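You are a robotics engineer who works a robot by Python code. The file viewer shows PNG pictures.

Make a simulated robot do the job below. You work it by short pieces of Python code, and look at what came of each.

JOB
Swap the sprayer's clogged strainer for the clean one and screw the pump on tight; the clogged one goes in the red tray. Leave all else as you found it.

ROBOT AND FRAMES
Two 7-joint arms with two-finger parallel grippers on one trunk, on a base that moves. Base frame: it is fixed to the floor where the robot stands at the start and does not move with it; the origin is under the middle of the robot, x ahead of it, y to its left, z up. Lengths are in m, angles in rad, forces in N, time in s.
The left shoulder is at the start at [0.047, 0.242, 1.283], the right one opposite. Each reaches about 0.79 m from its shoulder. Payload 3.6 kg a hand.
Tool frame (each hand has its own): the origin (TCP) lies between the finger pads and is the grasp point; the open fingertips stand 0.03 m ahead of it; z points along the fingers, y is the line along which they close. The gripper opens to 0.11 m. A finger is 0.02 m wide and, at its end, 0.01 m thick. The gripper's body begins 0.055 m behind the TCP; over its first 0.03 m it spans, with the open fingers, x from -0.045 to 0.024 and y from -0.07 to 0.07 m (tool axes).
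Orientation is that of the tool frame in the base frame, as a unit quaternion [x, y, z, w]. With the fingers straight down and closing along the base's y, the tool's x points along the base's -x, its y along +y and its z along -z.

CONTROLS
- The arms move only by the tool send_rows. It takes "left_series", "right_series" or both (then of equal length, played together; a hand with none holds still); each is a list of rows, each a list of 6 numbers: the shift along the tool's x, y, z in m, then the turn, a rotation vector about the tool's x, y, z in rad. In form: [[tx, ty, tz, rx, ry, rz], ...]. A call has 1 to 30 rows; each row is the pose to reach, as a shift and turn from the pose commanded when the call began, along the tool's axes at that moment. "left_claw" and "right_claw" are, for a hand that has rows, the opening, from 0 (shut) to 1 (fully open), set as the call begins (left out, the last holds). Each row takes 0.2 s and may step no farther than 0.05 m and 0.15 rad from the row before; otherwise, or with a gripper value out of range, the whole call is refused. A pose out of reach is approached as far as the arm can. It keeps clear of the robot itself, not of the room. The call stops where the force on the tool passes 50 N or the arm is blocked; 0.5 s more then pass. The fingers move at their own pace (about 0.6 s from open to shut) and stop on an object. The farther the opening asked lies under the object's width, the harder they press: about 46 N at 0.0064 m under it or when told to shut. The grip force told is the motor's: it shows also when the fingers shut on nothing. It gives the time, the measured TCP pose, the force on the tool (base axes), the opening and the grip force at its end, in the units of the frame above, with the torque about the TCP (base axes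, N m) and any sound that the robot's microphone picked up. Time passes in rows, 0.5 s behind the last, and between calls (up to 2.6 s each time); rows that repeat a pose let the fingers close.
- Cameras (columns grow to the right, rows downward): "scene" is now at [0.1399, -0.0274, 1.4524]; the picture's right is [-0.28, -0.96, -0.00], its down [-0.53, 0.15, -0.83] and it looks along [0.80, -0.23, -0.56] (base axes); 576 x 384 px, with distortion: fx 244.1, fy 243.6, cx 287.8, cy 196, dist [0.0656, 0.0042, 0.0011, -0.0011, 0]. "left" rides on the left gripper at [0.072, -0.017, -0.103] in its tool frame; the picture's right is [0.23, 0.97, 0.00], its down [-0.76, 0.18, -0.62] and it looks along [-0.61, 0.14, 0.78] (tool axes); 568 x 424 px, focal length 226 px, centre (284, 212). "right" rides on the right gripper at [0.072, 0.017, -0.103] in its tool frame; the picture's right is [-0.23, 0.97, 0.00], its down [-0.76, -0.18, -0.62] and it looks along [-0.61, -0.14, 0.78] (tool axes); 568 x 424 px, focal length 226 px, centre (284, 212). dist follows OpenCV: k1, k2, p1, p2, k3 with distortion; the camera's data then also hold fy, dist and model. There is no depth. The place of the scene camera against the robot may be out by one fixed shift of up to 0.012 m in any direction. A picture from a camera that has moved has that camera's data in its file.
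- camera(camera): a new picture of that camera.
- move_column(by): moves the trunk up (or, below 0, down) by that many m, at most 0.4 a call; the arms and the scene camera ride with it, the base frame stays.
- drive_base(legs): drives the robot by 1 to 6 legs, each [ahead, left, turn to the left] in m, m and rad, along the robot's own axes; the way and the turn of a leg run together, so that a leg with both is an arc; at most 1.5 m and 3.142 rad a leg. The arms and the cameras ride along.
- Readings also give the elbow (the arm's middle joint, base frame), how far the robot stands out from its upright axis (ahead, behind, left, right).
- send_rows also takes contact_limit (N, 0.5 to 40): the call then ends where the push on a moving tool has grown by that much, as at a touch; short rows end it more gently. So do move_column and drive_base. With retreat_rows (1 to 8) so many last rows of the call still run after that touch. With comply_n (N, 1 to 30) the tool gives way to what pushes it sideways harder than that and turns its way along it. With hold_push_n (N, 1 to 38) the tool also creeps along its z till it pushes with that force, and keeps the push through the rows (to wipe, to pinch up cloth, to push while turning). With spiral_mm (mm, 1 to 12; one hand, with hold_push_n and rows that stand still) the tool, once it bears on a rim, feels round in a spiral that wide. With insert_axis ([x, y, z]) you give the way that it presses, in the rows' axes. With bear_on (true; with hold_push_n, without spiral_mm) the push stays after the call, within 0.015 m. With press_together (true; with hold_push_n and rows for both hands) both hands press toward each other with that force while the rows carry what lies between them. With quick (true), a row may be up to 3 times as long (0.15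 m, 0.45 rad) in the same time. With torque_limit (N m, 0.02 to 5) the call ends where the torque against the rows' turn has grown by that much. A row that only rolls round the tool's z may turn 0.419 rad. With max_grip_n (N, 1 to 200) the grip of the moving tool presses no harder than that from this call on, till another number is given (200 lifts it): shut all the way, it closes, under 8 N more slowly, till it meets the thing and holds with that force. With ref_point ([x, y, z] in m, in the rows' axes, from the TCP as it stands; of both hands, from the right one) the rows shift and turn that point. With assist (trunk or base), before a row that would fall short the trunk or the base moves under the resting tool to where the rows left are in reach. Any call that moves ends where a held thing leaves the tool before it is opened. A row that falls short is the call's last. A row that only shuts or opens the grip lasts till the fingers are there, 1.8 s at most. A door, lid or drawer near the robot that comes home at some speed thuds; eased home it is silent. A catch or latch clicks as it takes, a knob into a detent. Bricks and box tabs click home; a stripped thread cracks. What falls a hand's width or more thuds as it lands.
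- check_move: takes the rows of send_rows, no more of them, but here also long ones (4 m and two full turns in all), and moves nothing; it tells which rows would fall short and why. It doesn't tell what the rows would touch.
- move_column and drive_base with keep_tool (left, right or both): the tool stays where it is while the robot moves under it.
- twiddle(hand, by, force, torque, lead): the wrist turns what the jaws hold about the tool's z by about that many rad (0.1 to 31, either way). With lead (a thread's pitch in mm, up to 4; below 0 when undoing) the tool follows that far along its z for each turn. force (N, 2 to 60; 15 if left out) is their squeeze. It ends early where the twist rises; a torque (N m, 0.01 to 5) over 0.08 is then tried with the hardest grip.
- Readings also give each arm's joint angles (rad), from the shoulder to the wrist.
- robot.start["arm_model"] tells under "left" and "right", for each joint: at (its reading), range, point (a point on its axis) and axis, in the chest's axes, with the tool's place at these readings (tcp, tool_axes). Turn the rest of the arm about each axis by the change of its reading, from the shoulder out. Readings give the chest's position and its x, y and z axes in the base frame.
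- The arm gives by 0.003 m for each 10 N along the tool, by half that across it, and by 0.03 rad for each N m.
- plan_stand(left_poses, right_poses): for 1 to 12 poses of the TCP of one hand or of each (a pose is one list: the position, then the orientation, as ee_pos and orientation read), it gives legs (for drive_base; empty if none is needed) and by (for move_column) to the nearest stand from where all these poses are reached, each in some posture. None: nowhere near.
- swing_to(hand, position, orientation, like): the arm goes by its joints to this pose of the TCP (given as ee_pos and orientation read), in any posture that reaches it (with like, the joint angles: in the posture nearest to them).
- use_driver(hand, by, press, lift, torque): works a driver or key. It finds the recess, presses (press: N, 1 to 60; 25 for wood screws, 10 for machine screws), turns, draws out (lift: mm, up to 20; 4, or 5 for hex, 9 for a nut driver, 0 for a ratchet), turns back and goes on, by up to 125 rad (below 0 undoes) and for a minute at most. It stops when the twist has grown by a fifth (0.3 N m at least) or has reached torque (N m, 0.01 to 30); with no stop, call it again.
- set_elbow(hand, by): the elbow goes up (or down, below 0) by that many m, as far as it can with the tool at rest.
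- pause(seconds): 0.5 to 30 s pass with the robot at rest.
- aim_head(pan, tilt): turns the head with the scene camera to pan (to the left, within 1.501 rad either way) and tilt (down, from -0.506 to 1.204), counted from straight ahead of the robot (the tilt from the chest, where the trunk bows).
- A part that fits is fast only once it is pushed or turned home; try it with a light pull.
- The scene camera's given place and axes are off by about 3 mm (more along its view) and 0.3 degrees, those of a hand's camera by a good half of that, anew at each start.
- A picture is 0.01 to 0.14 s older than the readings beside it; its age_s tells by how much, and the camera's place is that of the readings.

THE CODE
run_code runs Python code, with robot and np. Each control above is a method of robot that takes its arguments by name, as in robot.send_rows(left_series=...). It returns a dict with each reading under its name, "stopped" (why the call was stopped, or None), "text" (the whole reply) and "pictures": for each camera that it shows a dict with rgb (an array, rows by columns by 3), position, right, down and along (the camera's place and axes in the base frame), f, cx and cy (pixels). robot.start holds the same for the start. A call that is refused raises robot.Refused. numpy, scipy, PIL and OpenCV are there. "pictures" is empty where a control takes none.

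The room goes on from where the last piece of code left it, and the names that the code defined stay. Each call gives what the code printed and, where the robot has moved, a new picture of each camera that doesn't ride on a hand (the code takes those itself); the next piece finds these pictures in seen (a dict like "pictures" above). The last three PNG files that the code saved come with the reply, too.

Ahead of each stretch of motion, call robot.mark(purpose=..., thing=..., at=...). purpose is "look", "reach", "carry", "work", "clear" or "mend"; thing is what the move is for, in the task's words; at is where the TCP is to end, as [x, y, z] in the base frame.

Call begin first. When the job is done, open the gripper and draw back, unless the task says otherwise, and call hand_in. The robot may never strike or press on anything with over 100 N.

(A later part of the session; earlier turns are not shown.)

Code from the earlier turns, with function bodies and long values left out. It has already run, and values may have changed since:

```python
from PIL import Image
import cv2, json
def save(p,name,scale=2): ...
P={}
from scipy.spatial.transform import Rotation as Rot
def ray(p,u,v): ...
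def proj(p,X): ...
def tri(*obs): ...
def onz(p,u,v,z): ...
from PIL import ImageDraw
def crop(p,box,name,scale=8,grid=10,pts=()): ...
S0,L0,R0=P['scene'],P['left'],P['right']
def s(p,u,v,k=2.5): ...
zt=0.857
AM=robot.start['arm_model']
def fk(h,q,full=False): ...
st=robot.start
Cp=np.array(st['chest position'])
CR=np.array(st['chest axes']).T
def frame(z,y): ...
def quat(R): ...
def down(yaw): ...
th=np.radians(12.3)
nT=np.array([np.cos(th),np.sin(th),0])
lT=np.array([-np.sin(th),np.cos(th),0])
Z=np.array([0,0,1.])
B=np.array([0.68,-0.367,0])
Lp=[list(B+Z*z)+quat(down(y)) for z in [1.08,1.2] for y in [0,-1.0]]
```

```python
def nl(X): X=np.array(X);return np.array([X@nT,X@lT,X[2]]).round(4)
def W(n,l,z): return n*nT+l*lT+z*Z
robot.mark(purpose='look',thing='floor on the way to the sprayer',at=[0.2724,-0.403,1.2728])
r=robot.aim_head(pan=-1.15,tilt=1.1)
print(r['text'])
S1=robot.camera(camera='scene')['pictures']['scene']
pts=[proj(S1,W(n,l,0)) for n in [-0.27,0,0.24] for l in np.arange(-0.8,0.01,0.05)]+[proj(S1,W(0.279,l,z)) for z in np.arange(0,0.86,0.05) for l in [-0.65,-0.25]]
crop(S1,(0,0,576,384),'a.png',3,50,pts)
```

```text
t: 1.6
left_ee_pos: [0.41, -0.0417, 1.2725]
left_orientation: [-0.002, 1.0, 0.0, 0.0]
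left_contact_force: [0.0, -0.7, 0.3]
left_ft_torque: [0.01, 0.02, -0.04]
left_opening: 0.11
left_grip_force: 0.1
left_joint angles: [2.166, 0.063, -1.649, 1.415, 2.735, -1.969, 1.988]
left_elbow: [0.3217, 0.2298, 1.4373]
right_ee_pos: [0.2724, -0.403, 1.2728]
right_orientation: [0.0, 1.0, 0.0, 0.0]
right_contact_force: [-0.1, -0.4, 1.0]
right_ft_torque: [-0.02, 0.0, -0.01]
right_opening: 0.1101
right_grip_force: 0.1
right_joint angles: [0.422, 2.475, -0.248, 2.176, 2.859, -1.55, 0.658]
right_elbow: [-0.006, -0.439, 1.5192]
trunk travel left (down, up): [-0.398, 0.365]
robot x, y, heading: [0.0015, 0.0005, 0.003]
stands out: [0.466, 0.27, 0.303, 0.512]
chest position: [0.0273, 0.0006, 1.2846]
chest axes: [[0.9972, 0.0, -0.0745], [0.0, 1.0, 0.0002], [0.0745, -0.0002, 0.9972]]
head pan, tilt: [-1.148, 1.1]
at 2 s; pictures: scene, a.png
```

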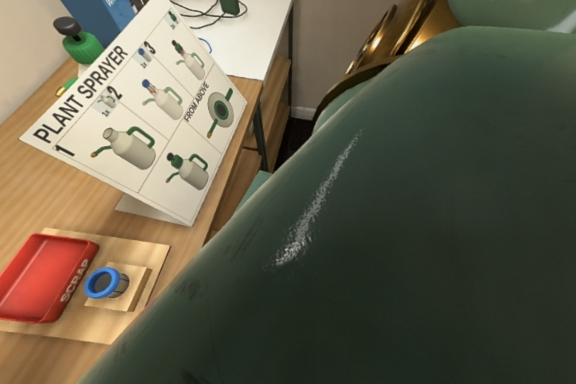

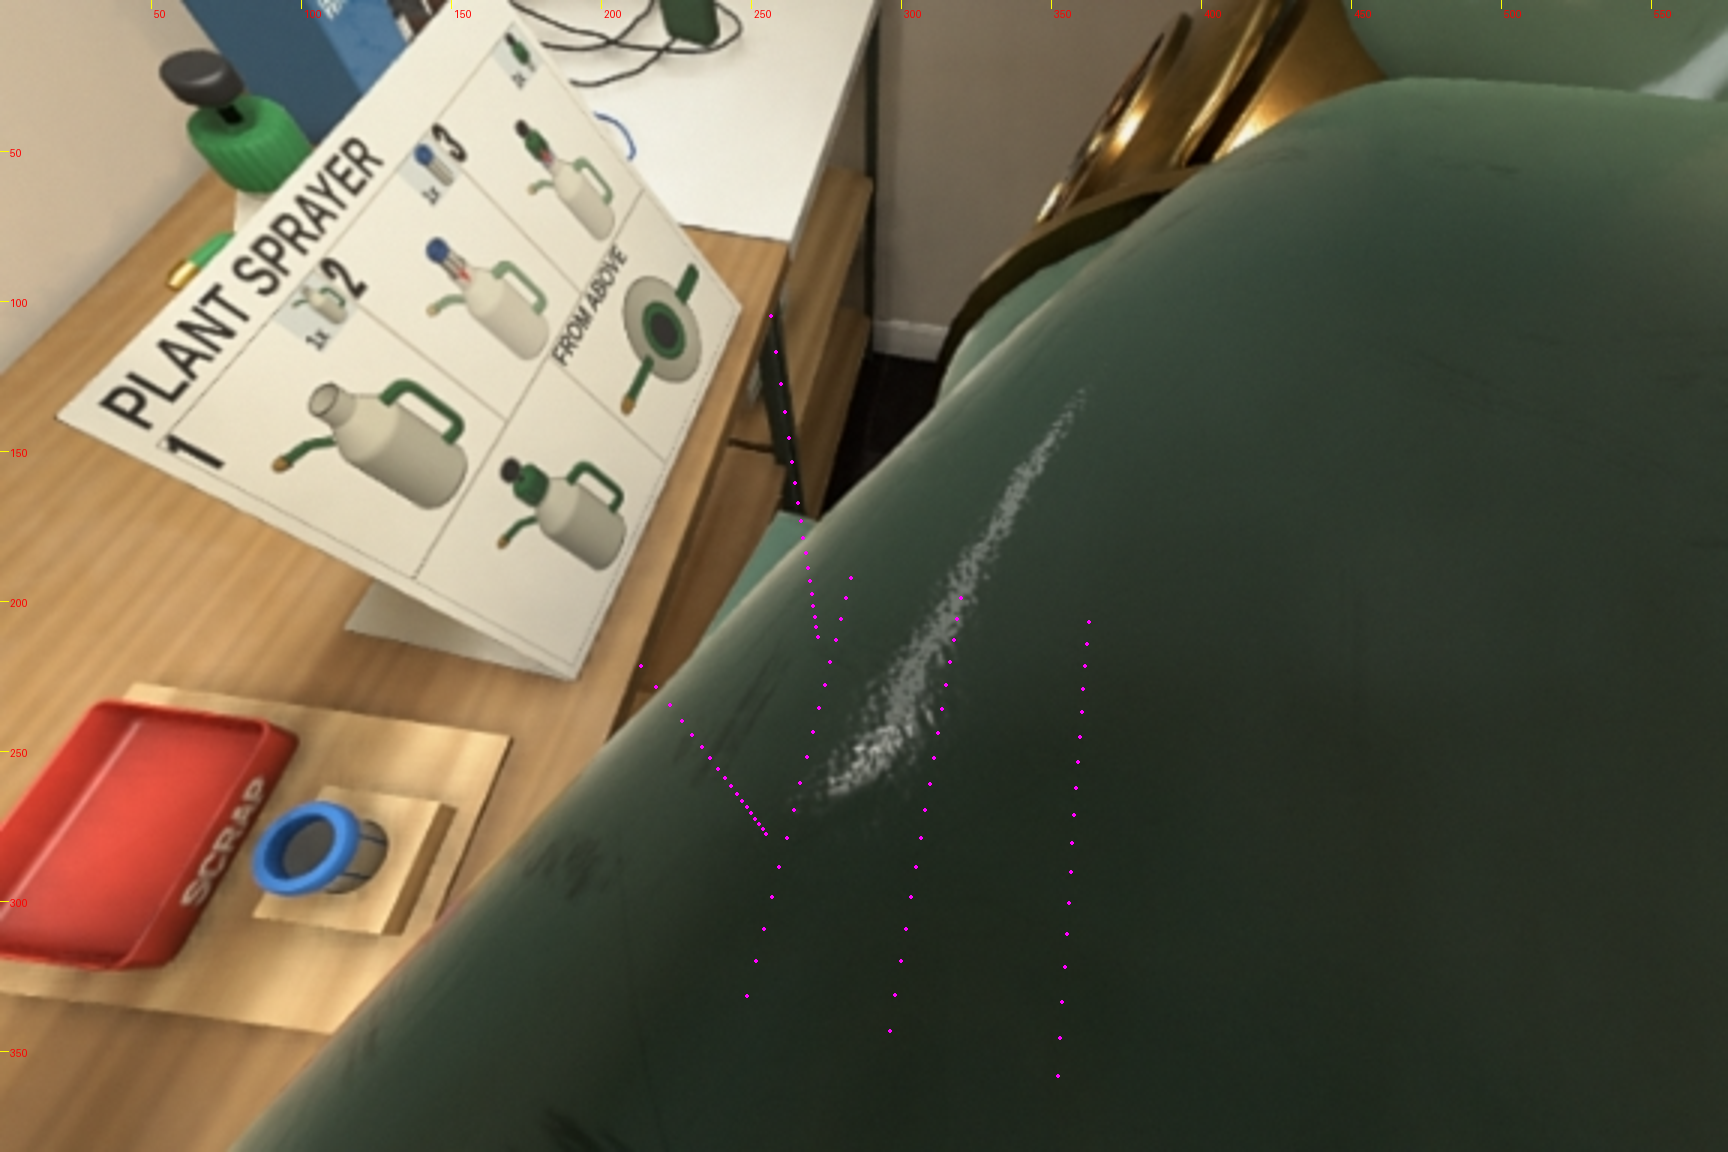

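```python
def Rz(a): return Rot.from_rotvec([0,0,a]).as_matrix()
def chest_at(n,l,head):
    Rb=Rz(head-0.003);return W(n,l,0)+Rb@(Cp-np.array([0.0015,0.0005,0])),Rb@CR
from scipy.optimize import least_squares
def ik(h,X,R,q0,ch,w=0.003):
    cp,cr=ch;Xc=cr.T@(X-cp);Rc=cr.T@R
    rg=np.array(AM[h]['range']);q0=np.clip(q0,rg[:,0]+.011,rg[:,1]-.011)
    def f(q):
        p,Rt=fk(h,q);return np.r_[p-Xc,0.3*Rot.from_matrix(Rt@Rc.T).as_rotvec(),w*(q-q0)]
    o=least_squares(f,q0,bounds=(rg[:,0]+.01,rg[:,1]-.01));q=o.x
    pts=[cp+cr@x for x in fk(h,q,True)[2]]
    return q,np.linalg.norm(o.fun[:6]),pts
from scipy.spatial.transform import Slerp
def iktrack(h,poses,q0,ch,N=8,show=True):
    p,R=fk(h,q0);p=ch[0]+ch[1]@p;R=ch[1]@R;q=np.array(q0)
    for X,R2 in poses:
        sl=Slerp([0,1],Rot.from_matrix([R,R2]));em=0
        for t in np.linspace(0,1,N+1)[1:]:
            q,e,pts=ik(h,p+(X-p)*t,sl(t).as_matrix(),q,ch);em=max(em,e)
        p,R=X,R2
        if show: print(h,nl(X),q.round(2),'err',round(e,4),round(em,4),'elbow',nl(pts[3]).round(2),'wrist',nl(pts[5]).round(2))
    return q
print(nl([0.68,-0.367,1.11]),nl([0.5198,-0.1313,1.108]),nl([0.5966,-0.5568,1.108]),nl([0.4021,0.0074,0.934]),nl([0.8694,-0.59,1.0276]))
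ch=chest_at(0.03,-0.5,th)
qL=iktrack('left',[(W(0.586,-0.503,1.2),down(th)),(W(0.586,-0.503,1.08),down(th)),(W(0.586,-0.503,1.08),down(th-1))],st['left_joint angles'],ch)
for sg in [1,-1]:
  for tilt in [0.6,0.9]:
    Rh=frame(lT*np.sin(tilt)-Z*np.cos(tilt),sg*nT);print('x axis',nl(Rh[:,0]))
    qR=iktrack('right',[(W(0.586,-0.66,1.2),Rh),(W(0.586,-0.59,1.0),Rh),(W(0.586,-0.503,1.1),frame(-Z,sg*nT))],st['right_joint angles'],ch)
```

```text
[ 0.5862 -0.5034  1.11  ] [ 0.4799 -0.239   1.108 ] [ 0.4643 -0.6711  1.108 ] [ 0.3944 -0.0784  0.934 ] [ 0.7238 -0.7617  1.0276]
left [ 0.586 -0.503  1.2  ] [ 1.89 -0.06 -1.67  0.8   2.51 -2.04  1.54] err 0.0 0.0 elbow [ 0.38 -0.31  1.36] wrist [ 0.59 -0.5   1.39]
left [ 0.586 -0.503  1.08 ] [ 1.69 -0.02 -1.73  0.9   2.26 -1.78  1.47] err 0.0 0.0 elbow [ 0.39 -0.29  1.29] wrist [ 0.59 -0.5   1.27]
left [ 0.586 -0.503  1.08 ] [ 1.62 -0.01 -1.57  0.9   2.15 -1.89  0.52] err 0.0 0.0 elbow [ 0.39 -0.29  1.28] wrist [ 0.59 -0.5   1.27]
x axis [-0.      0.8253  0.5646]
right [ 0.586 -0.66   1.2  ] [-1.12  2.52  1.16  1.27  2.85 -1.4   2.42] err 0.0 0.0019 elbow [ 0.33 -0.9   1.37] wrist [ 0.59 -0.77  1.36]
right [ 0.586 -0.59   1.   ] [-1.14  2.56  0.74  1.64  2.75 -0.61  2.02] err 0.083 0.083 elbow [ 0.34 -0.9   1.36] wrist [ 0.52 -0.74  1.2 ]
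right [ 0.586 -0.503  1.1  ] [-1.14  2.56  1.18  1.76  2.17 -1.27  2.99] err 0.1545 0.1545 elbow [ 0.34 -0.89  1.37] wrist [ 0.49 -0.66  1.31]
x axis [0.     0.6216 0.7833]
right [ 0.586 -0.66   1.2  ] [-1.14  2.36  1.18  1.49  2.85 -1.12  2.28] err 0.0396 0.0396 elbow [ 0.3  -0.94  1.36] wrist [ 0.55 -0.79  1.33]
right [ 0.586 -0.59   1.   ] [-1.14  2.56  0.75  1.69  2.85 -0.47  1.91] err 0.102 0.102 elbow [ 0.34 -0.9   1.36] wrist [ 0.51 -0.73  1.2 ]
right [ 0.586 -0.503  1.1  ] [-1.14  2.56  1.18  1.76  2.17 -1.27  2.99] err 0.1545 0.1545 elbow [ 0.34 -0.89  1.37] wrist [ 0.49 -0.66  1.31]
x axis [ 0.     -0.8253 -0.5646]
right [ 0.586 -0.66   1.2  ] [-1.12  2.52  1.16  1.27  2.85 -1.4  -0.72] err 0.0001 0.0001 elbow [ 0.33 -0.9   1.37] wrist [ 0.59 -0.77  1.36]
right [ 0.586 -0.59   1.   ] [-1.14  2.56  0.74  1.64  2.75 -0.61 -1.12] err 0.0829 0.0829 elbow [ 0.34 -0.9   1.36] wrist [ 0.52 -0.74  1.2 ]
right [ 0.586 -0.503  1.1  ] [-1.14  2.56  1.19  1.77  2.16 -1.28 -0.1 ] err 0.1542 0.1542 elbow [ 0.34 -0.89  1.37] wrist [ 0.49 -0.65  1.31]
x axis [-0.     -0.6216 -0.7833]
right [ 0.586 -0.66   1.2  ] [-1.14  2.36  1.18  1.49  2.85 -1.12 -0.86] err 0.0395 0.0395 elbow [ 0.3  -0.94  1.36] wrist [ 0.55 -0.79  1.33]
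right [ 0.586 -0.59   1.   ] [-1.14  2.56  0.75  1.69  2.85 -0.47 -1.23] err 0.102 0.102 elbow [ 0.34 -0.9   1.36] wrist [ 0.51 -0.73  1.2 ]
right [ 0.586 -0.503  1.1  ] [-1.14  2.56  1.19  1.77  2.16 -1.28 -0.1 ] err 0.1542 0.1542 elbow [ 0.34 -0.89  1.37] wrist [ 0.49 -0.65  1.31]
at 2 s; pictures: none, as the robot has not moved
```

```python
rng=np.random.default_rng(0)
def sols(h,X,R,ch,N=40):
    rg=np.array(AM[h]['range']);out=[]
    for i in range(N):
        q0=rng.uniform(rg[:,0],rg[:,1]);q,e,pts=ik(h,X,R,q0,ch,w=0.001)
        if e<0.001: out.append((min((q-rg[:,0]).min(),(rg[:,1]-q).min()),q,pts))
    out.sort(key=lambda x:-x[0]);return out
Rh=frame(lT*np.sin(0.75)-Z*np.cos(0.75),-nT)
for name,X,R in [('handle',W(0.586,-0.59,1.0),Rh),('neck',W(0.586,-0.503,1.1),frame(-Z,-nT))]:
    print(name)
    for m,q,pts in sols('right',X,R,ch)[:14]: print(round(m,2),q.round(2),'elbow',nl(pts[3]).round(2),'p5',nl(pts[4]).round(2),'wrist',nl(pts[5]).round(2))
```

```text
handle
0.92 [ 1.3   0.51 -1.43  1.18 -1.48  1.2   1.65] elbow [ 0.34 -0.87  1.19] p5 [ 0.43 -0.84  1.17] wrist [ 0.59 -0.72  1.14]
0.74 [ 0.95  0.34 -0.71  1.18  1.92 -1.68 -0.6 ] elbow [ 0.32 -0.83  1.11] p5 [ 0.41 -0.8   1.1 ] wrist [ 0.59 -0.72  1.14]
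0.73 [ 0.94  0.33 -0.68  1.18  1.91 -1.7  -0.59] elbow [ 0.32 -0.83  1.11] p5 [ 0.41 -0.8   1.1 ] wrist [ 0.59 -0.72  1.14]
0.62 [ 1.56  0.49 -1.94  1.18 -0.92  0.96  1.53] elbow [ 0.36 -0.86  1.25] p5 [ 0.45 -0.83  1.22] wrist [ 0.59 -0.72  1.14]
0.54 [ 0.83  0.13 -0.3   1.18  1.72 -2.02 -0.52] elbow [ 0.31 -0.78  1.08] p5 [ 0.4  -0.76  1.08] wrist [ 0.59 -0.72  1.14]
0.39 [ 1.41  0.52 -1.65  1.18  2.48 -1.08 -0.93] elbow [ 0.35 -0.87  1.22] p5 [ 0.44 -0.84  1.19] wrist [ 0.59 -0.72  1.14]
0.24 [ 0.86  0.19 -0.41  1.18 -2.62  1.93  1.35] elbow [ 0.31 -0.79  1.08] p5 [ 0.41 -0.77  1.08] wrist [ 0.59 -0.72  1.14]
0.19 [ 0.83 -0.21  0.26  1.18  1.39 -2.44 -0.53] elbow [ 0.3  -0.68  1.08] p5 [ 0.4  -0.69  1.08] wrist [ 0.59 -0.72  1.14]
0.12 [ 0.85 -0.29  0.39  1.18  1.28 -2.5  -0.57] elbow [ 0.31 -0.66  1.09] p5 [ 0.4  -0.67  1.09] wrist [ 0.59 -0.72  1.14]
0.08 [ 1.81  0.32 -2.49  1.18 -0.15  0.85  1.15] elbow [ 0.38 -0.82  1.31] p5 [ 0.46 -0.8   1.26] wrist [ 0.59 -0.72  1.14]
0.01 [ 0.82  0.1  -0.24  1.18 -2.85  2.07  1.23] elbow [ 0.31 -0.77  1.08] p5 [ 0.4  -0.75  1.08] wrist [ 0.59 -0.72  1.14]
0.01 [ 1.81  0.32 -2.49  1.18 -2.85 -0.85 -1.55] elbow [ 0.38 -0.82  1.31] p5 [ 0.46 -0.8   1.26] wrist [ 0.59 -0.72  1.14]
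0.01 [ 1.83  0.29 -2.56  1.18 -2.74 -0.86 -1.61] elbow [ 0.38 -0.82  1.32] p5 [ 0.46 -0.79  1.27] wrist [ 0.59 -0.72  1.14]
0.01 [ 1.83  0.29 -2.56  1.18 -0.05  0.86  1.09] elbow [ 0.38 -0.82  1.32] p5 [ 0.46 -0.79  1.27] wrist [ 0.59 -0.72  1.14]
neck
0.4 [ 1.67 -0.   -1.59  0.91 -2.15  1.91  1.87] elbow [ 0.39 -0.71  1.29] p5 [ 0.47 -0.66  1.29] wrist [ 0.59 -0.5   1.29]
0.4 [ 1.65 -0.   -1.55  0.91 -2.22  1.94  1.85] elbow [ 0.39 -0.71  1.28] p5 [ 0.47 -0.66  1.29] wrist [ 0.59 -0.5   1.29]
0.4 [ 1.6  -0.   -1.45  0.91 -2.34  2.01  1.81] elbow [ 0.39 -0.71  1.27] p5 [ 0.47 -0.66  1.28] wrist [ 0.59 -0.5   1.29]
0.37 [ 1.81 -0.03 -1.91  0.91  2.43 -1.69 -0.17] elbow [ 0.38 -0.71  1.33] p5 [ 0.46 -0.65  1.32] wrist [ 0.59 -0.5   1.29]
0.37 [ 1.83 -0.03 -1.94  0.91 -1.7   1.67  1.94] elbow [ 0.38 -0.71  1.33] p5 [ 0.46 -0.65  1.32] wrist [ 0.59 -0.5   1.29]
0.36 [ 1.84 -0.04 -1.97  0.91 -1.66  1.65  1.94] elbow [ 0.38 -0.7   1.33] p5 [ 0.46 -0.65  1.33] wrist [ 0.59 -0.5   1.29]
0.27 [ 1.97 -0.12 -2.3   0.91 -1.23  1.47  1.92] elbow [ 0.37 -0.68  1.36] p5 [ 0.45 -0.63  1.35] wrist [ 0.59 -0.5   1.29]
0.18 [ 1.25 -0.22 -0.58  0.91  2.5   2.69  1.09] elbow [ 0.36 -0.66  1.19] p5 [ 0.45 -0.61  1.21] wrist [ 0.59 -0.5   1.29]
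0.14 [ 1.24 -0.24 -0.53  0.91  2.41  2.72  1.03] elbow [ 0.36 -0.65  1.19] p5 [ 0.44 -0.61  1.2 ] wrist [ 0.59 -0.5   1.29]
0.07 [ 2.04 -0.19 -2.49  0.91 -0.97  1.39  1.86] elbow [ 0.36 -0.67  1.38] p5 [ 0.45 -0.62  1.37] wrist [ 0.59 -0.5   1.29]
0.05 [ 1.31 -0.16 -0.75  0.91  2.82  2.56  1.28] elbow [ 0.37 -0.67  1.2 ] p5 [ 0.45 -0.63  1.22] wrist [ 0.59 -0.5   1.29]
0.01 [ 1.18 -0.39 -0.21  0.91  1.3  -2.85  0.16] elbow [ 0.34 -0.62  1.18] p5 [ 0.43 -0.58  1.2 ] wrist [ 0.59 -0.5   1.29]
0.01 [ 1.31 -0.15 -0.76  0.91  2.85  2.54  1.3 ] elbow [ 0.37 -0.68  1.2 ] p5 [ 0.45 -0.63  1.22] wrist [ 0.59 -0.5   1.29]
0.01 [ 1.18 -0.39 -0.21  0.91  1.3  -2.85  0.16] elbow [ 0.34 -0.62  1.18] p5 [ 0.43 -0.58  1.2 ] wrist [ 0.59 -0.5   1.29]
at 2 s; pictures: none, as the robot has not moved
```

```python
def brief(r,hs=('left','right')):
    global last
    last=r
    print('t',r.get('t'),'stopped',r['stopped'],'base',r.get('robot x, y, heading'))
    for h in hs:
        print(h,'nl',nl(r[h+'_ee_pos']),'F',r[h+'_contact_force'],'T',r[h+'_ft_torque'],'open',r[h+'_opening'],'grip',r[h+'_grip_force'],'\n   q',r[h+'_joint angles'],'elbow',nl(r[h+'_elbow']).round(3))
    known=('t:','left_','right_','trunk travel','robot x','stands out','chest ','head pan')
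    for ln in r['text'].split('\n'):
        if not ln.startswith(known) or 'mean' in ln: print('  >',ln)
def leg_to(n,l,head,r):
    x,y,h=r['robot x, y, heading'];d=W(n,l,0)-np.array([x,y,0]);dt=head-h
    v=Rz(-h-dt/2)@d/np.sinc(dt/2/np.pi);return [float(v[0]),float(v[1]),float(dt)]
robot.mark(purpose='reach',thing='sprayer',at=list(W(0.44,-0.54,1.2726)))
r=robot.aim_head(pan=0.0,tilt=0.62)
lg=leg_to(0.025,-0.5,th,r);print(lg)
r=robot.drive_base(legs=[lg]);brief(r);print(r['chest position'],r['stands out'])
def shots(cs=('scene','left','right')): return [robot.camera(camera=c)['pictures'][c] for c in cs]
S2,L2,R2=shots()
crop(S2,(220,140,380,280),'a.png',8);save(L2,'left.png',2.5);save(R2,'right.png',2.5)
```

```text
[0.07627713277231808, -0.495820453998092, 0.21167549799530255]
t 7.5 stopped None base [0.1264, -0.482, 0.216]
left nl [ 0.4331 -0.5392  1.2729] F [0.0, -0.4, -0.3] T [0.01, 0.0, -0.01] open 0.11 grip 0.1 
   q [2.166, 0.063, -1.649, 1.415, 2.735, -1.969, 1.988] elbow [ 0.342 -0.268  1.438]
right nl [ 0.2962 -0.9013  1.2736] F [0.4, 0.0, 0.6] T [0.0, -0.03, 0.02] open 0.1101 grip 0.0 
   q [0.421, 2.475, -0.246, 2.175, 2.862, -1.55, 0.658] elbow [ 0.016 -0.94   1.519]
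[0.1555, -0.4758, 1.2834] [0.466, 0.278, 0.303, 0.511]
at 8 s; pictures: scene, a.png, left.png, right.png
```

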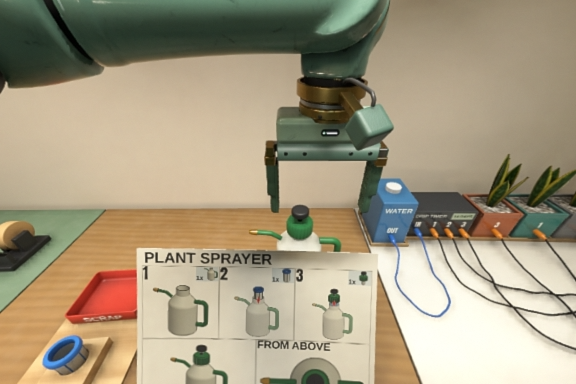

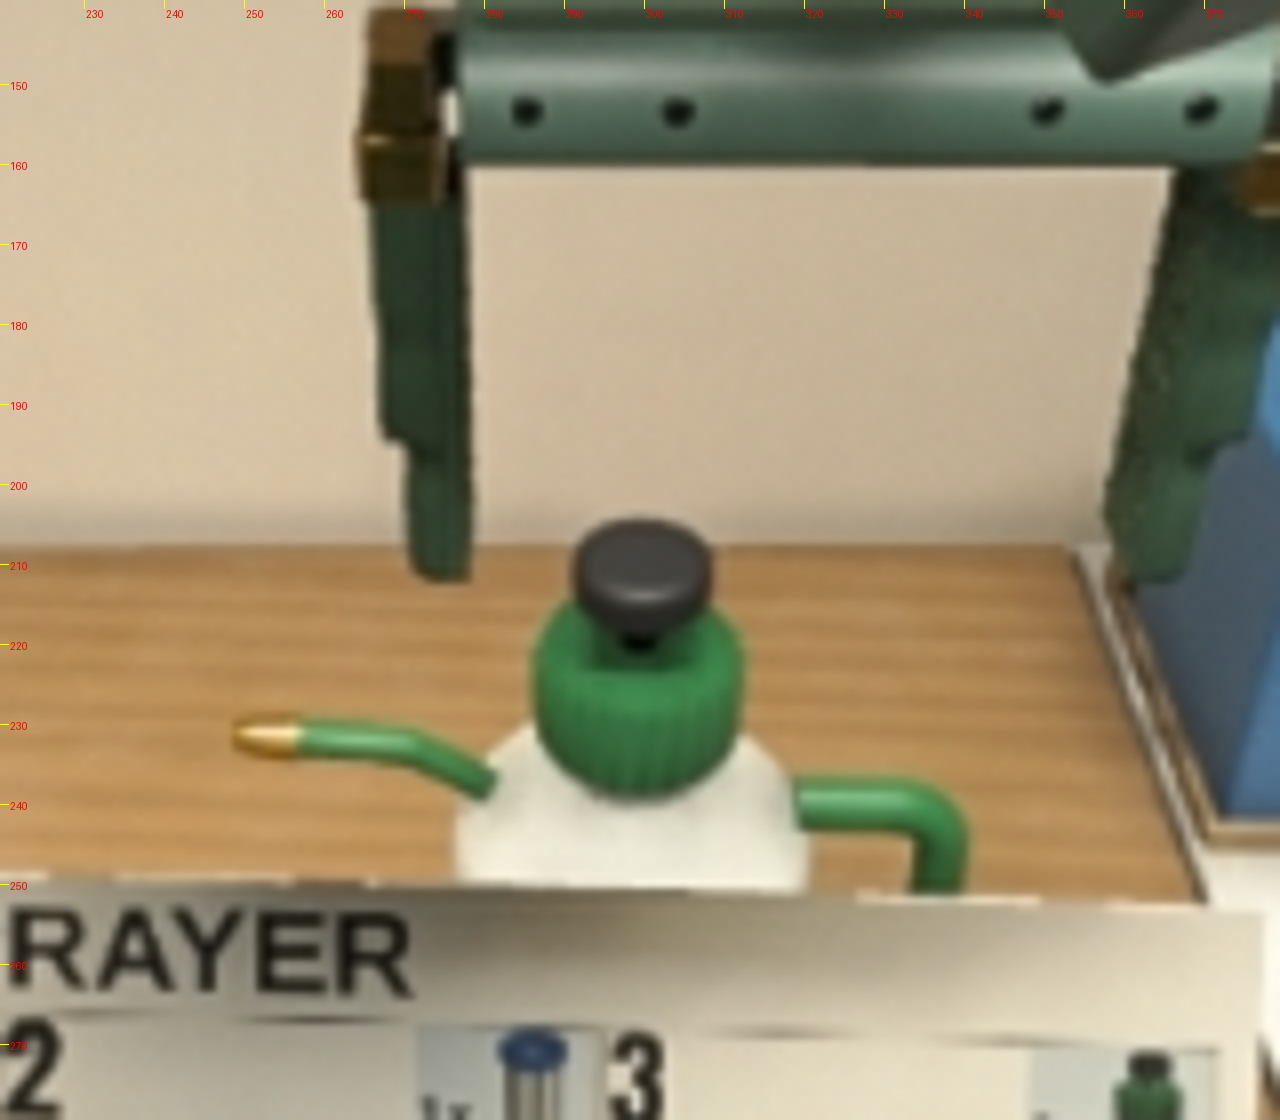

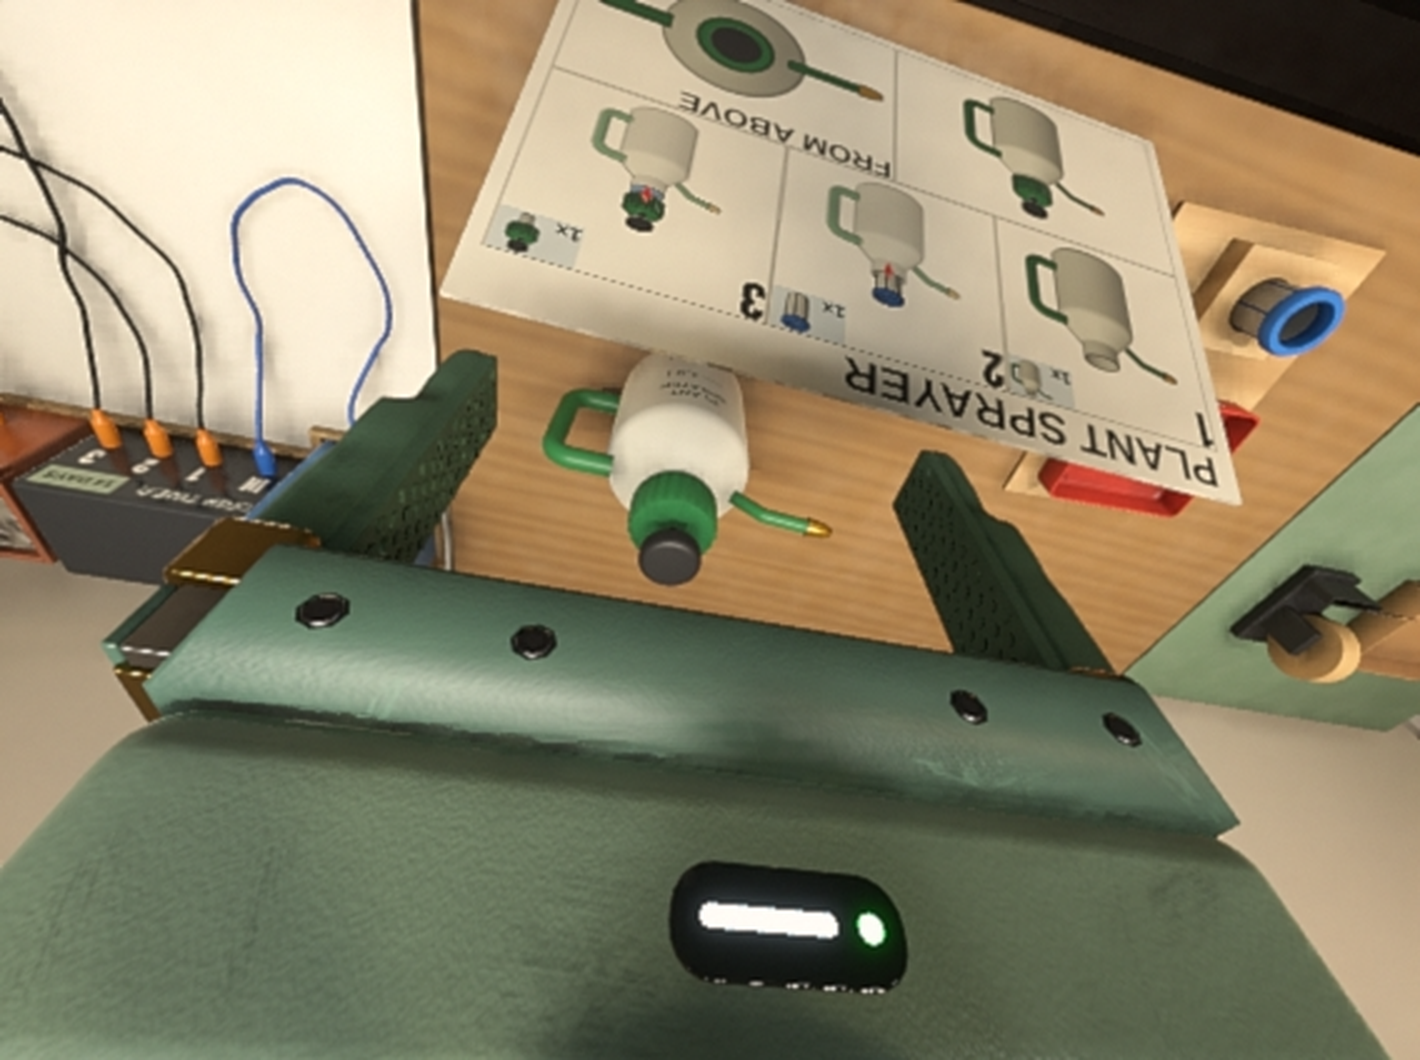

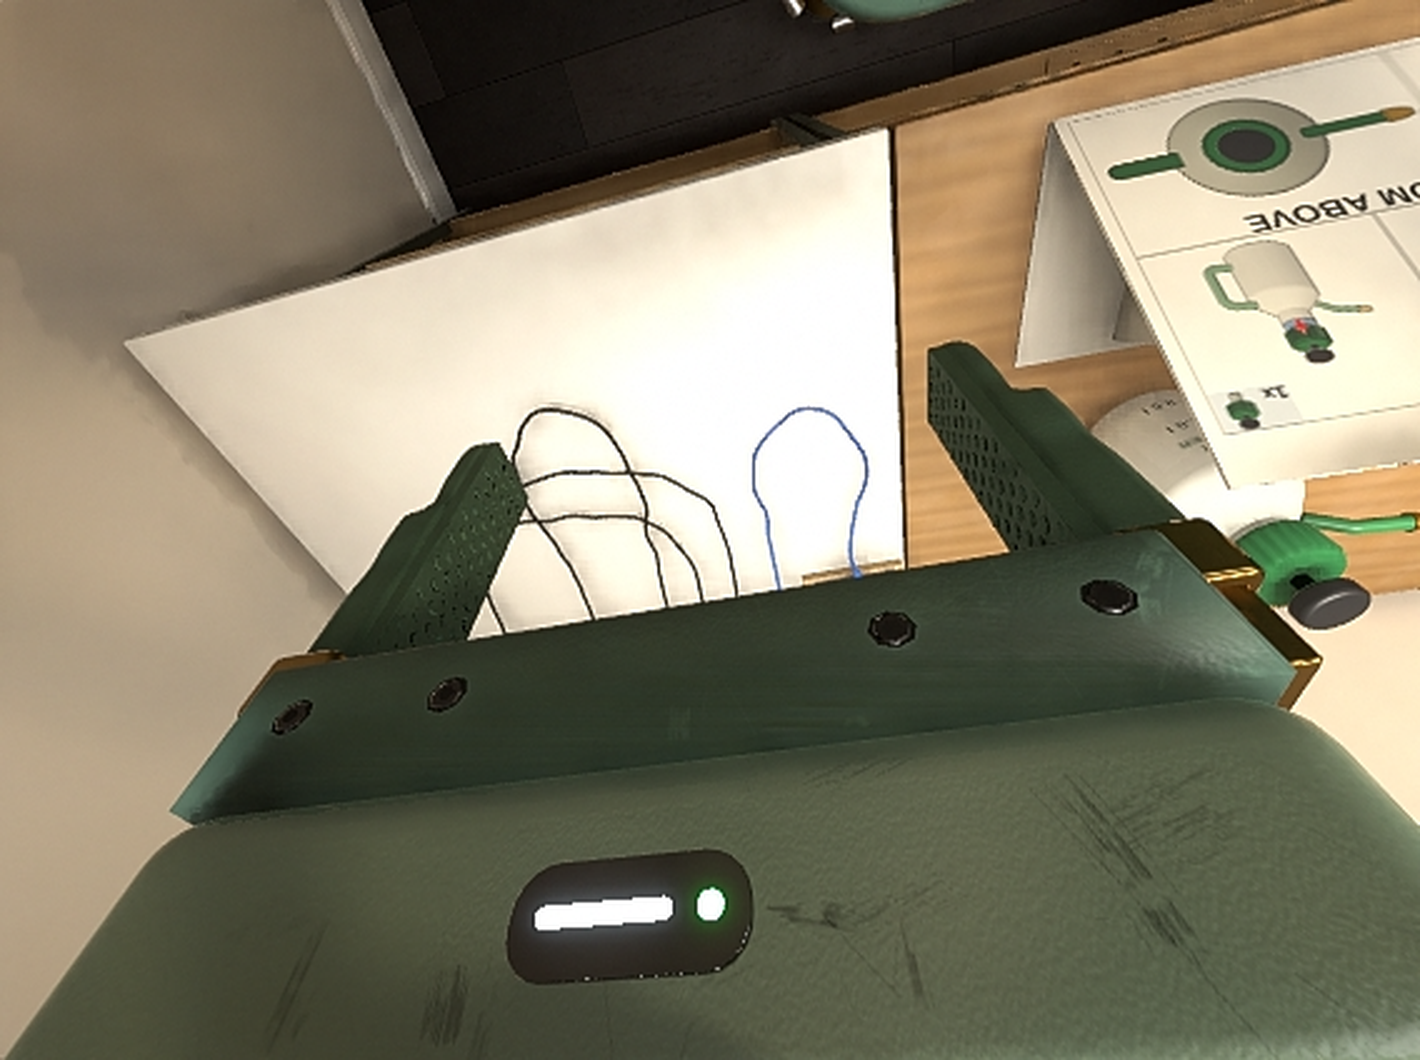

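```python
def T(*o):
    X,e=tri(*o);return nl(X),e
print('knob mid',T((S2,299.7,211.3),s(L2,669,556),s(R2,1330,603),(S0,349.7,177.8)))
print('knob mid hands only',T(s(L2,669,556),s(R2,1330,603)))
print('cap mid',T((S2,299.3,225.5),s(L2,673,518),(S0,348,190)))
print('nozzle joint',T((S2,256.5,231.4),s(L2,806,526),s(R2,1414,522),(S0,319.6,204.7)))
print('handle root',T((S2,319,240),s(L2,612,465),(S0,359,198.5),(L0,60,205.3)))
print('handle corner',T((S2,335.5,241),s(L2,556,449),(S0,368,196.5),(L0,42.5,203)))
print('card top right',T((S2,377,253.3),s(L2,441,294),s(R2,1228,489)))
print('card top left',T((S2,137,248),s(L2,1241,504),s(L0,503,456)))
crop(L2,(205,130,345,245),'a.png',10)
crop(R2,(430,145,568,260),'b.png',10)
crop(R2,(470,85,560,180),'c.png',12)
```

```text
knob mid (array([ 0.6056, -0.5244,  1.0924]), [0.0018, 0.0028, 0.0029, 0.0024])
knob mid hands only (array([ 0.6003, -0.5275,  1.0985]), [0.0009, 0.0009])
cap mid (array([ 0.6094, -0.5264,  1.0448]), [0.0014, 0.0015, 0.0004])
nozzle joint (array([ 0.6048, -0.4203,  1.0295]), [0.0018, 0.0031, 0.0033, 0.002])
handle root (array([ 0.6021, -0.5771,  1.0031]), [0.0018, 0.0012, 0.0033, 0.0036])
handle corner (array([ 0.604 , -0.6201,  0.9956]), [0.0011, 0.0016, 0.0036, 0.0032])
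card top right (array([ 0.4549, -0.652 ,  1.123 ]), [0.0016, 0.0017, 0.0007])
card top left (array([ 0.4704, -0.2333,  1.1216]), [0.0026, 0.0018, 0.0013])
at 8 s; pictures: a.png, b.png, c.png
```

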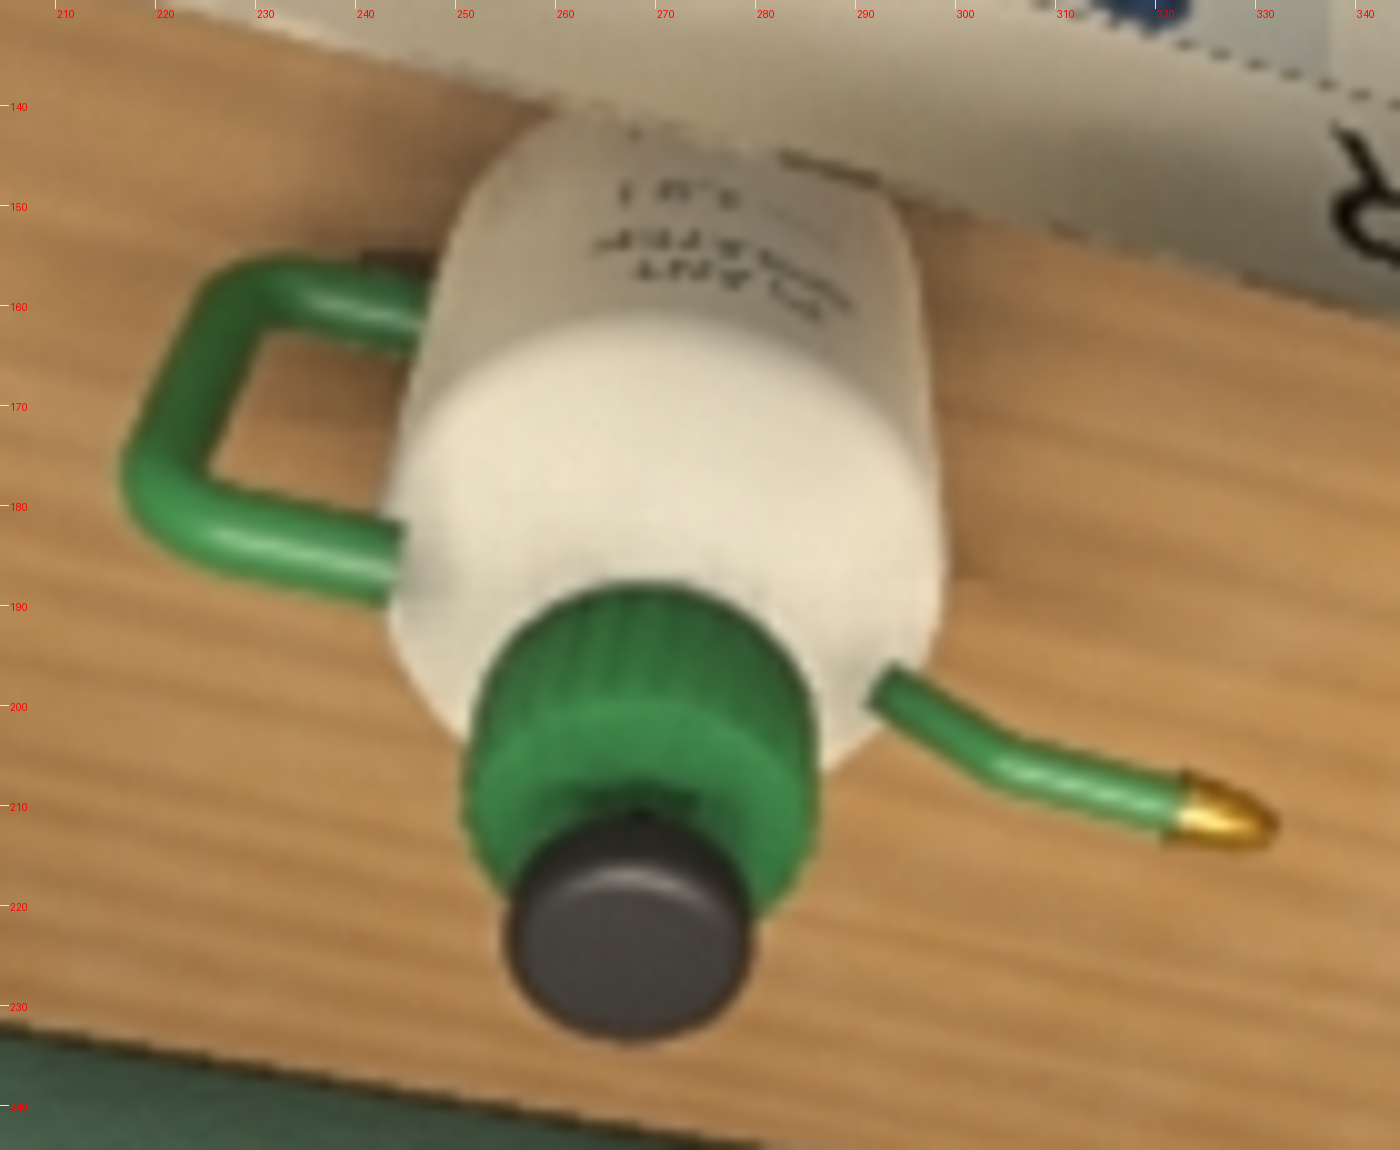

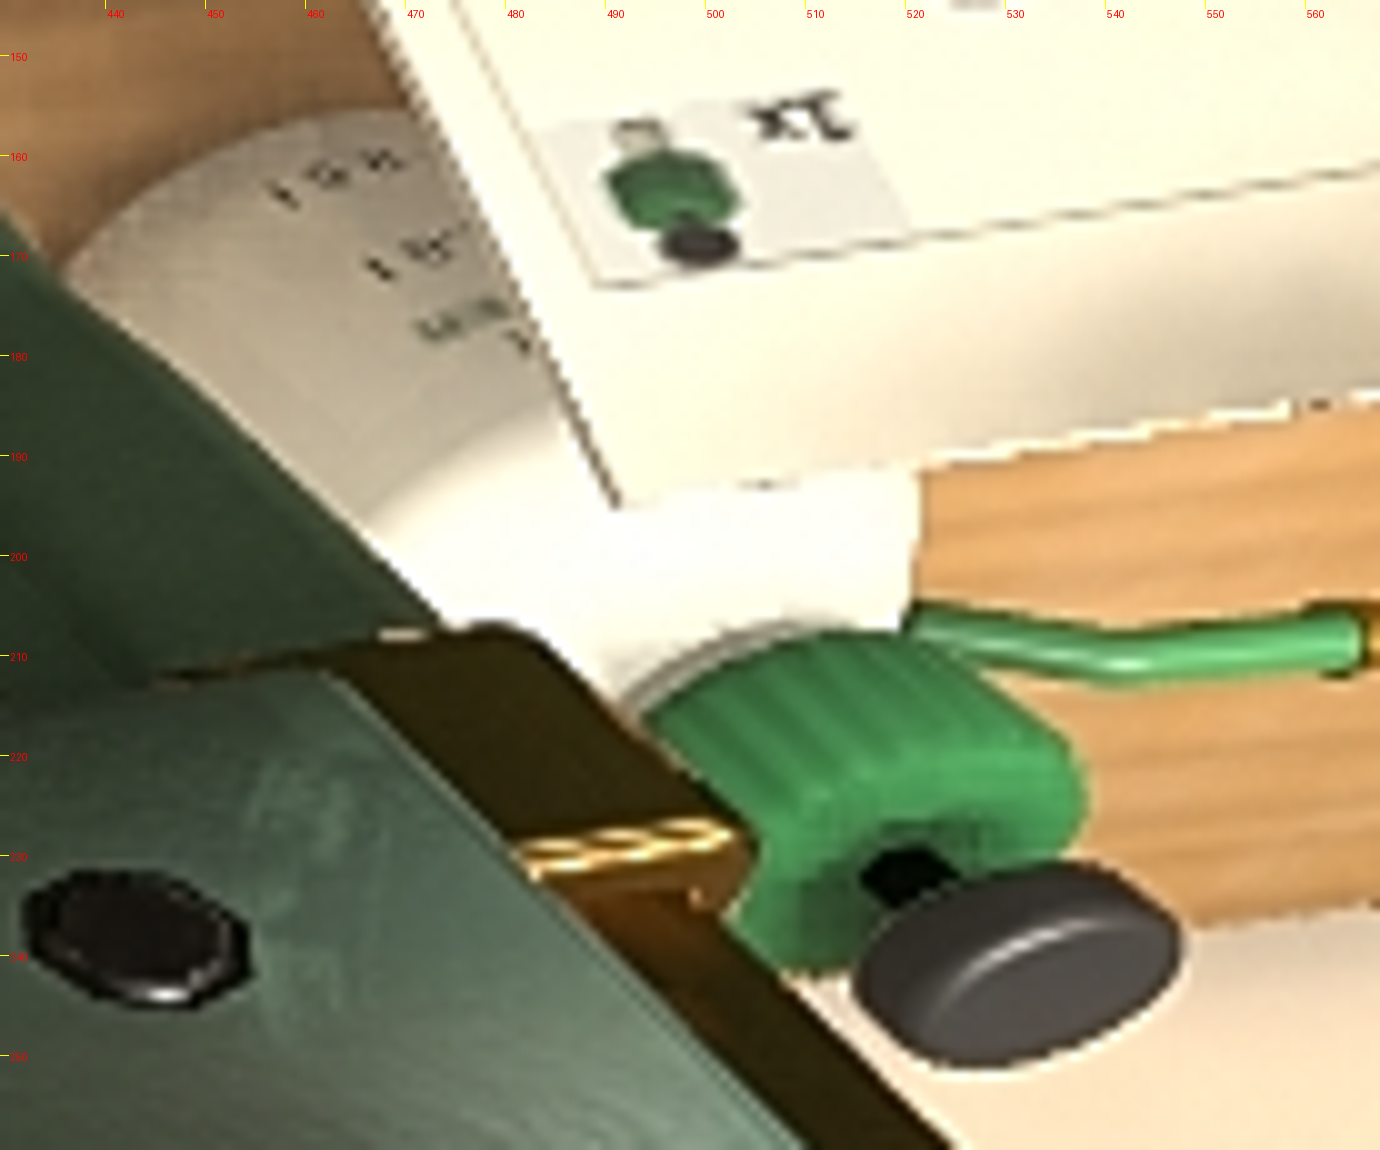

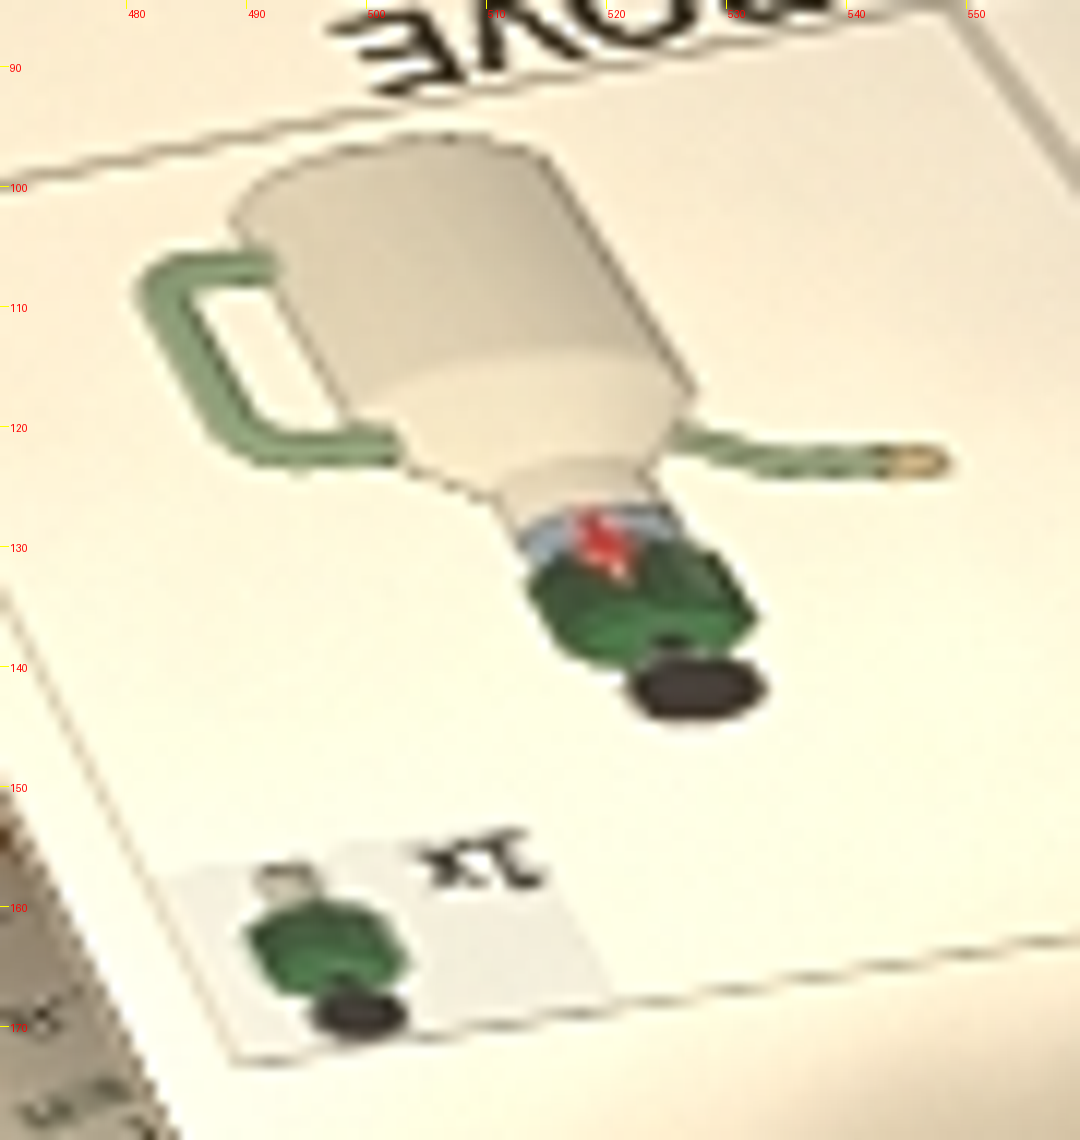

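```python
def circ(p,c,r,N=36,R=np.eye(3)): return [proj(p,np.array(c)+r*(R[:,0]*np.cos(a)+R[:,1]*np.sin(a))) for a in np.linspace(0,2*np.pi,N,endpoint=False)]
def model(p,n,l):
    o=[]
    for z,r_ in [(1.103,0.019),(1.093,0.019),(1.069,0.030),(1.036,0.030),(0.99,0.055),(0.857,0.055)]: o+=circ(p,W(n,l,z),r_)
    o+=[proj(p,W(n,l-d,1.004)) for d in np.arange(0.05,0.1,0.005)]+[proj(p,W(n,l-0.098,z)) for z in np.arange(0.91,1.004,0.005)]+[proj(p,W(n,l-d,0.91)) for d in np.arange(0.05,0.1,0.005)]
    return o
crop(L2,(205,130,345,245),'a.png',10,10,model(L2,0.601,-0.5272))
crop(R2,(430,145,568,260),'b.png',10,10,model(R2,0.601,-0.5272))
crop(S2,(240,195,350,260),'c.png',12,10,model(S2,0.601,-0.5272))
def chest(r): return np.array(r['chest position']),np.array(r['chest axes']).T
ch=chest(last)
qL=iktrack('left',[(W(0.601,-0.527,1.17),down(th)),(W(0.601,-0.527,1.065),down(th)),(W(0.63,-0.54,1.065),down(th))],last['left_joint angles'],ch)
print(ik('right',W(0.601,-0.527,1.17),frame(-Z,-nT),[1.8,-0.03,-1.9,0.9,-1.7,1.67,1.94],ch)[:2])
for q4 in [0.035,0.1,0.2,0.3,0.4,0.5,0.6,0.7,0.8]:
    q=np.array(qL);q[3]=q4;pts=fk('left',q,True)[2];print(q4,np.linalg.norm(pts[5]-pts[1]).round(4))
```

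```text
left [ 0.601 -0.527  1.17 ] [ 1.81 -0.3  -1.68  0.35  2.46 -2.05  1.34] err 0.0002 0.0002 elbow [ 0.36 -0.38  1.33] wrist [ 0.6  -0.53  1.36]
left [ 0.601 -0.527  1.065] [ 1.64 -0.25 -1.76  0.48  2.3  -1.79  1.27] err 0.0 0.0 elbow [ 0.37 -0.36  1.28] wrist [ 0.6  -0.53  1.26]
left [ 0.63  -0.54   1.065] [ 1.62 -0.38 -1.78  0.19  2.3  -1.77  1.12] err 0.0217 0.0217 elbow [ 0.35 -0.4   1.27] wrist [ 0.61 -0.53  1.26]
(array([ 1.93283273, -0.0260219 , -1.93881295,  0.78485521, -1.68654496,
        1.84355947,  1.73454656]), np.float64(4.0577085844897666e-05))
0.035 0.601
0.1 0.6022
0.2 0.6029
0.3 0.602
0.4 0.5997
0.5 0.5958
0.6 0.5905
0.7 0.5837
0.8 0.5754
at 8 s; pictures: a.png, b.png, c.png
```

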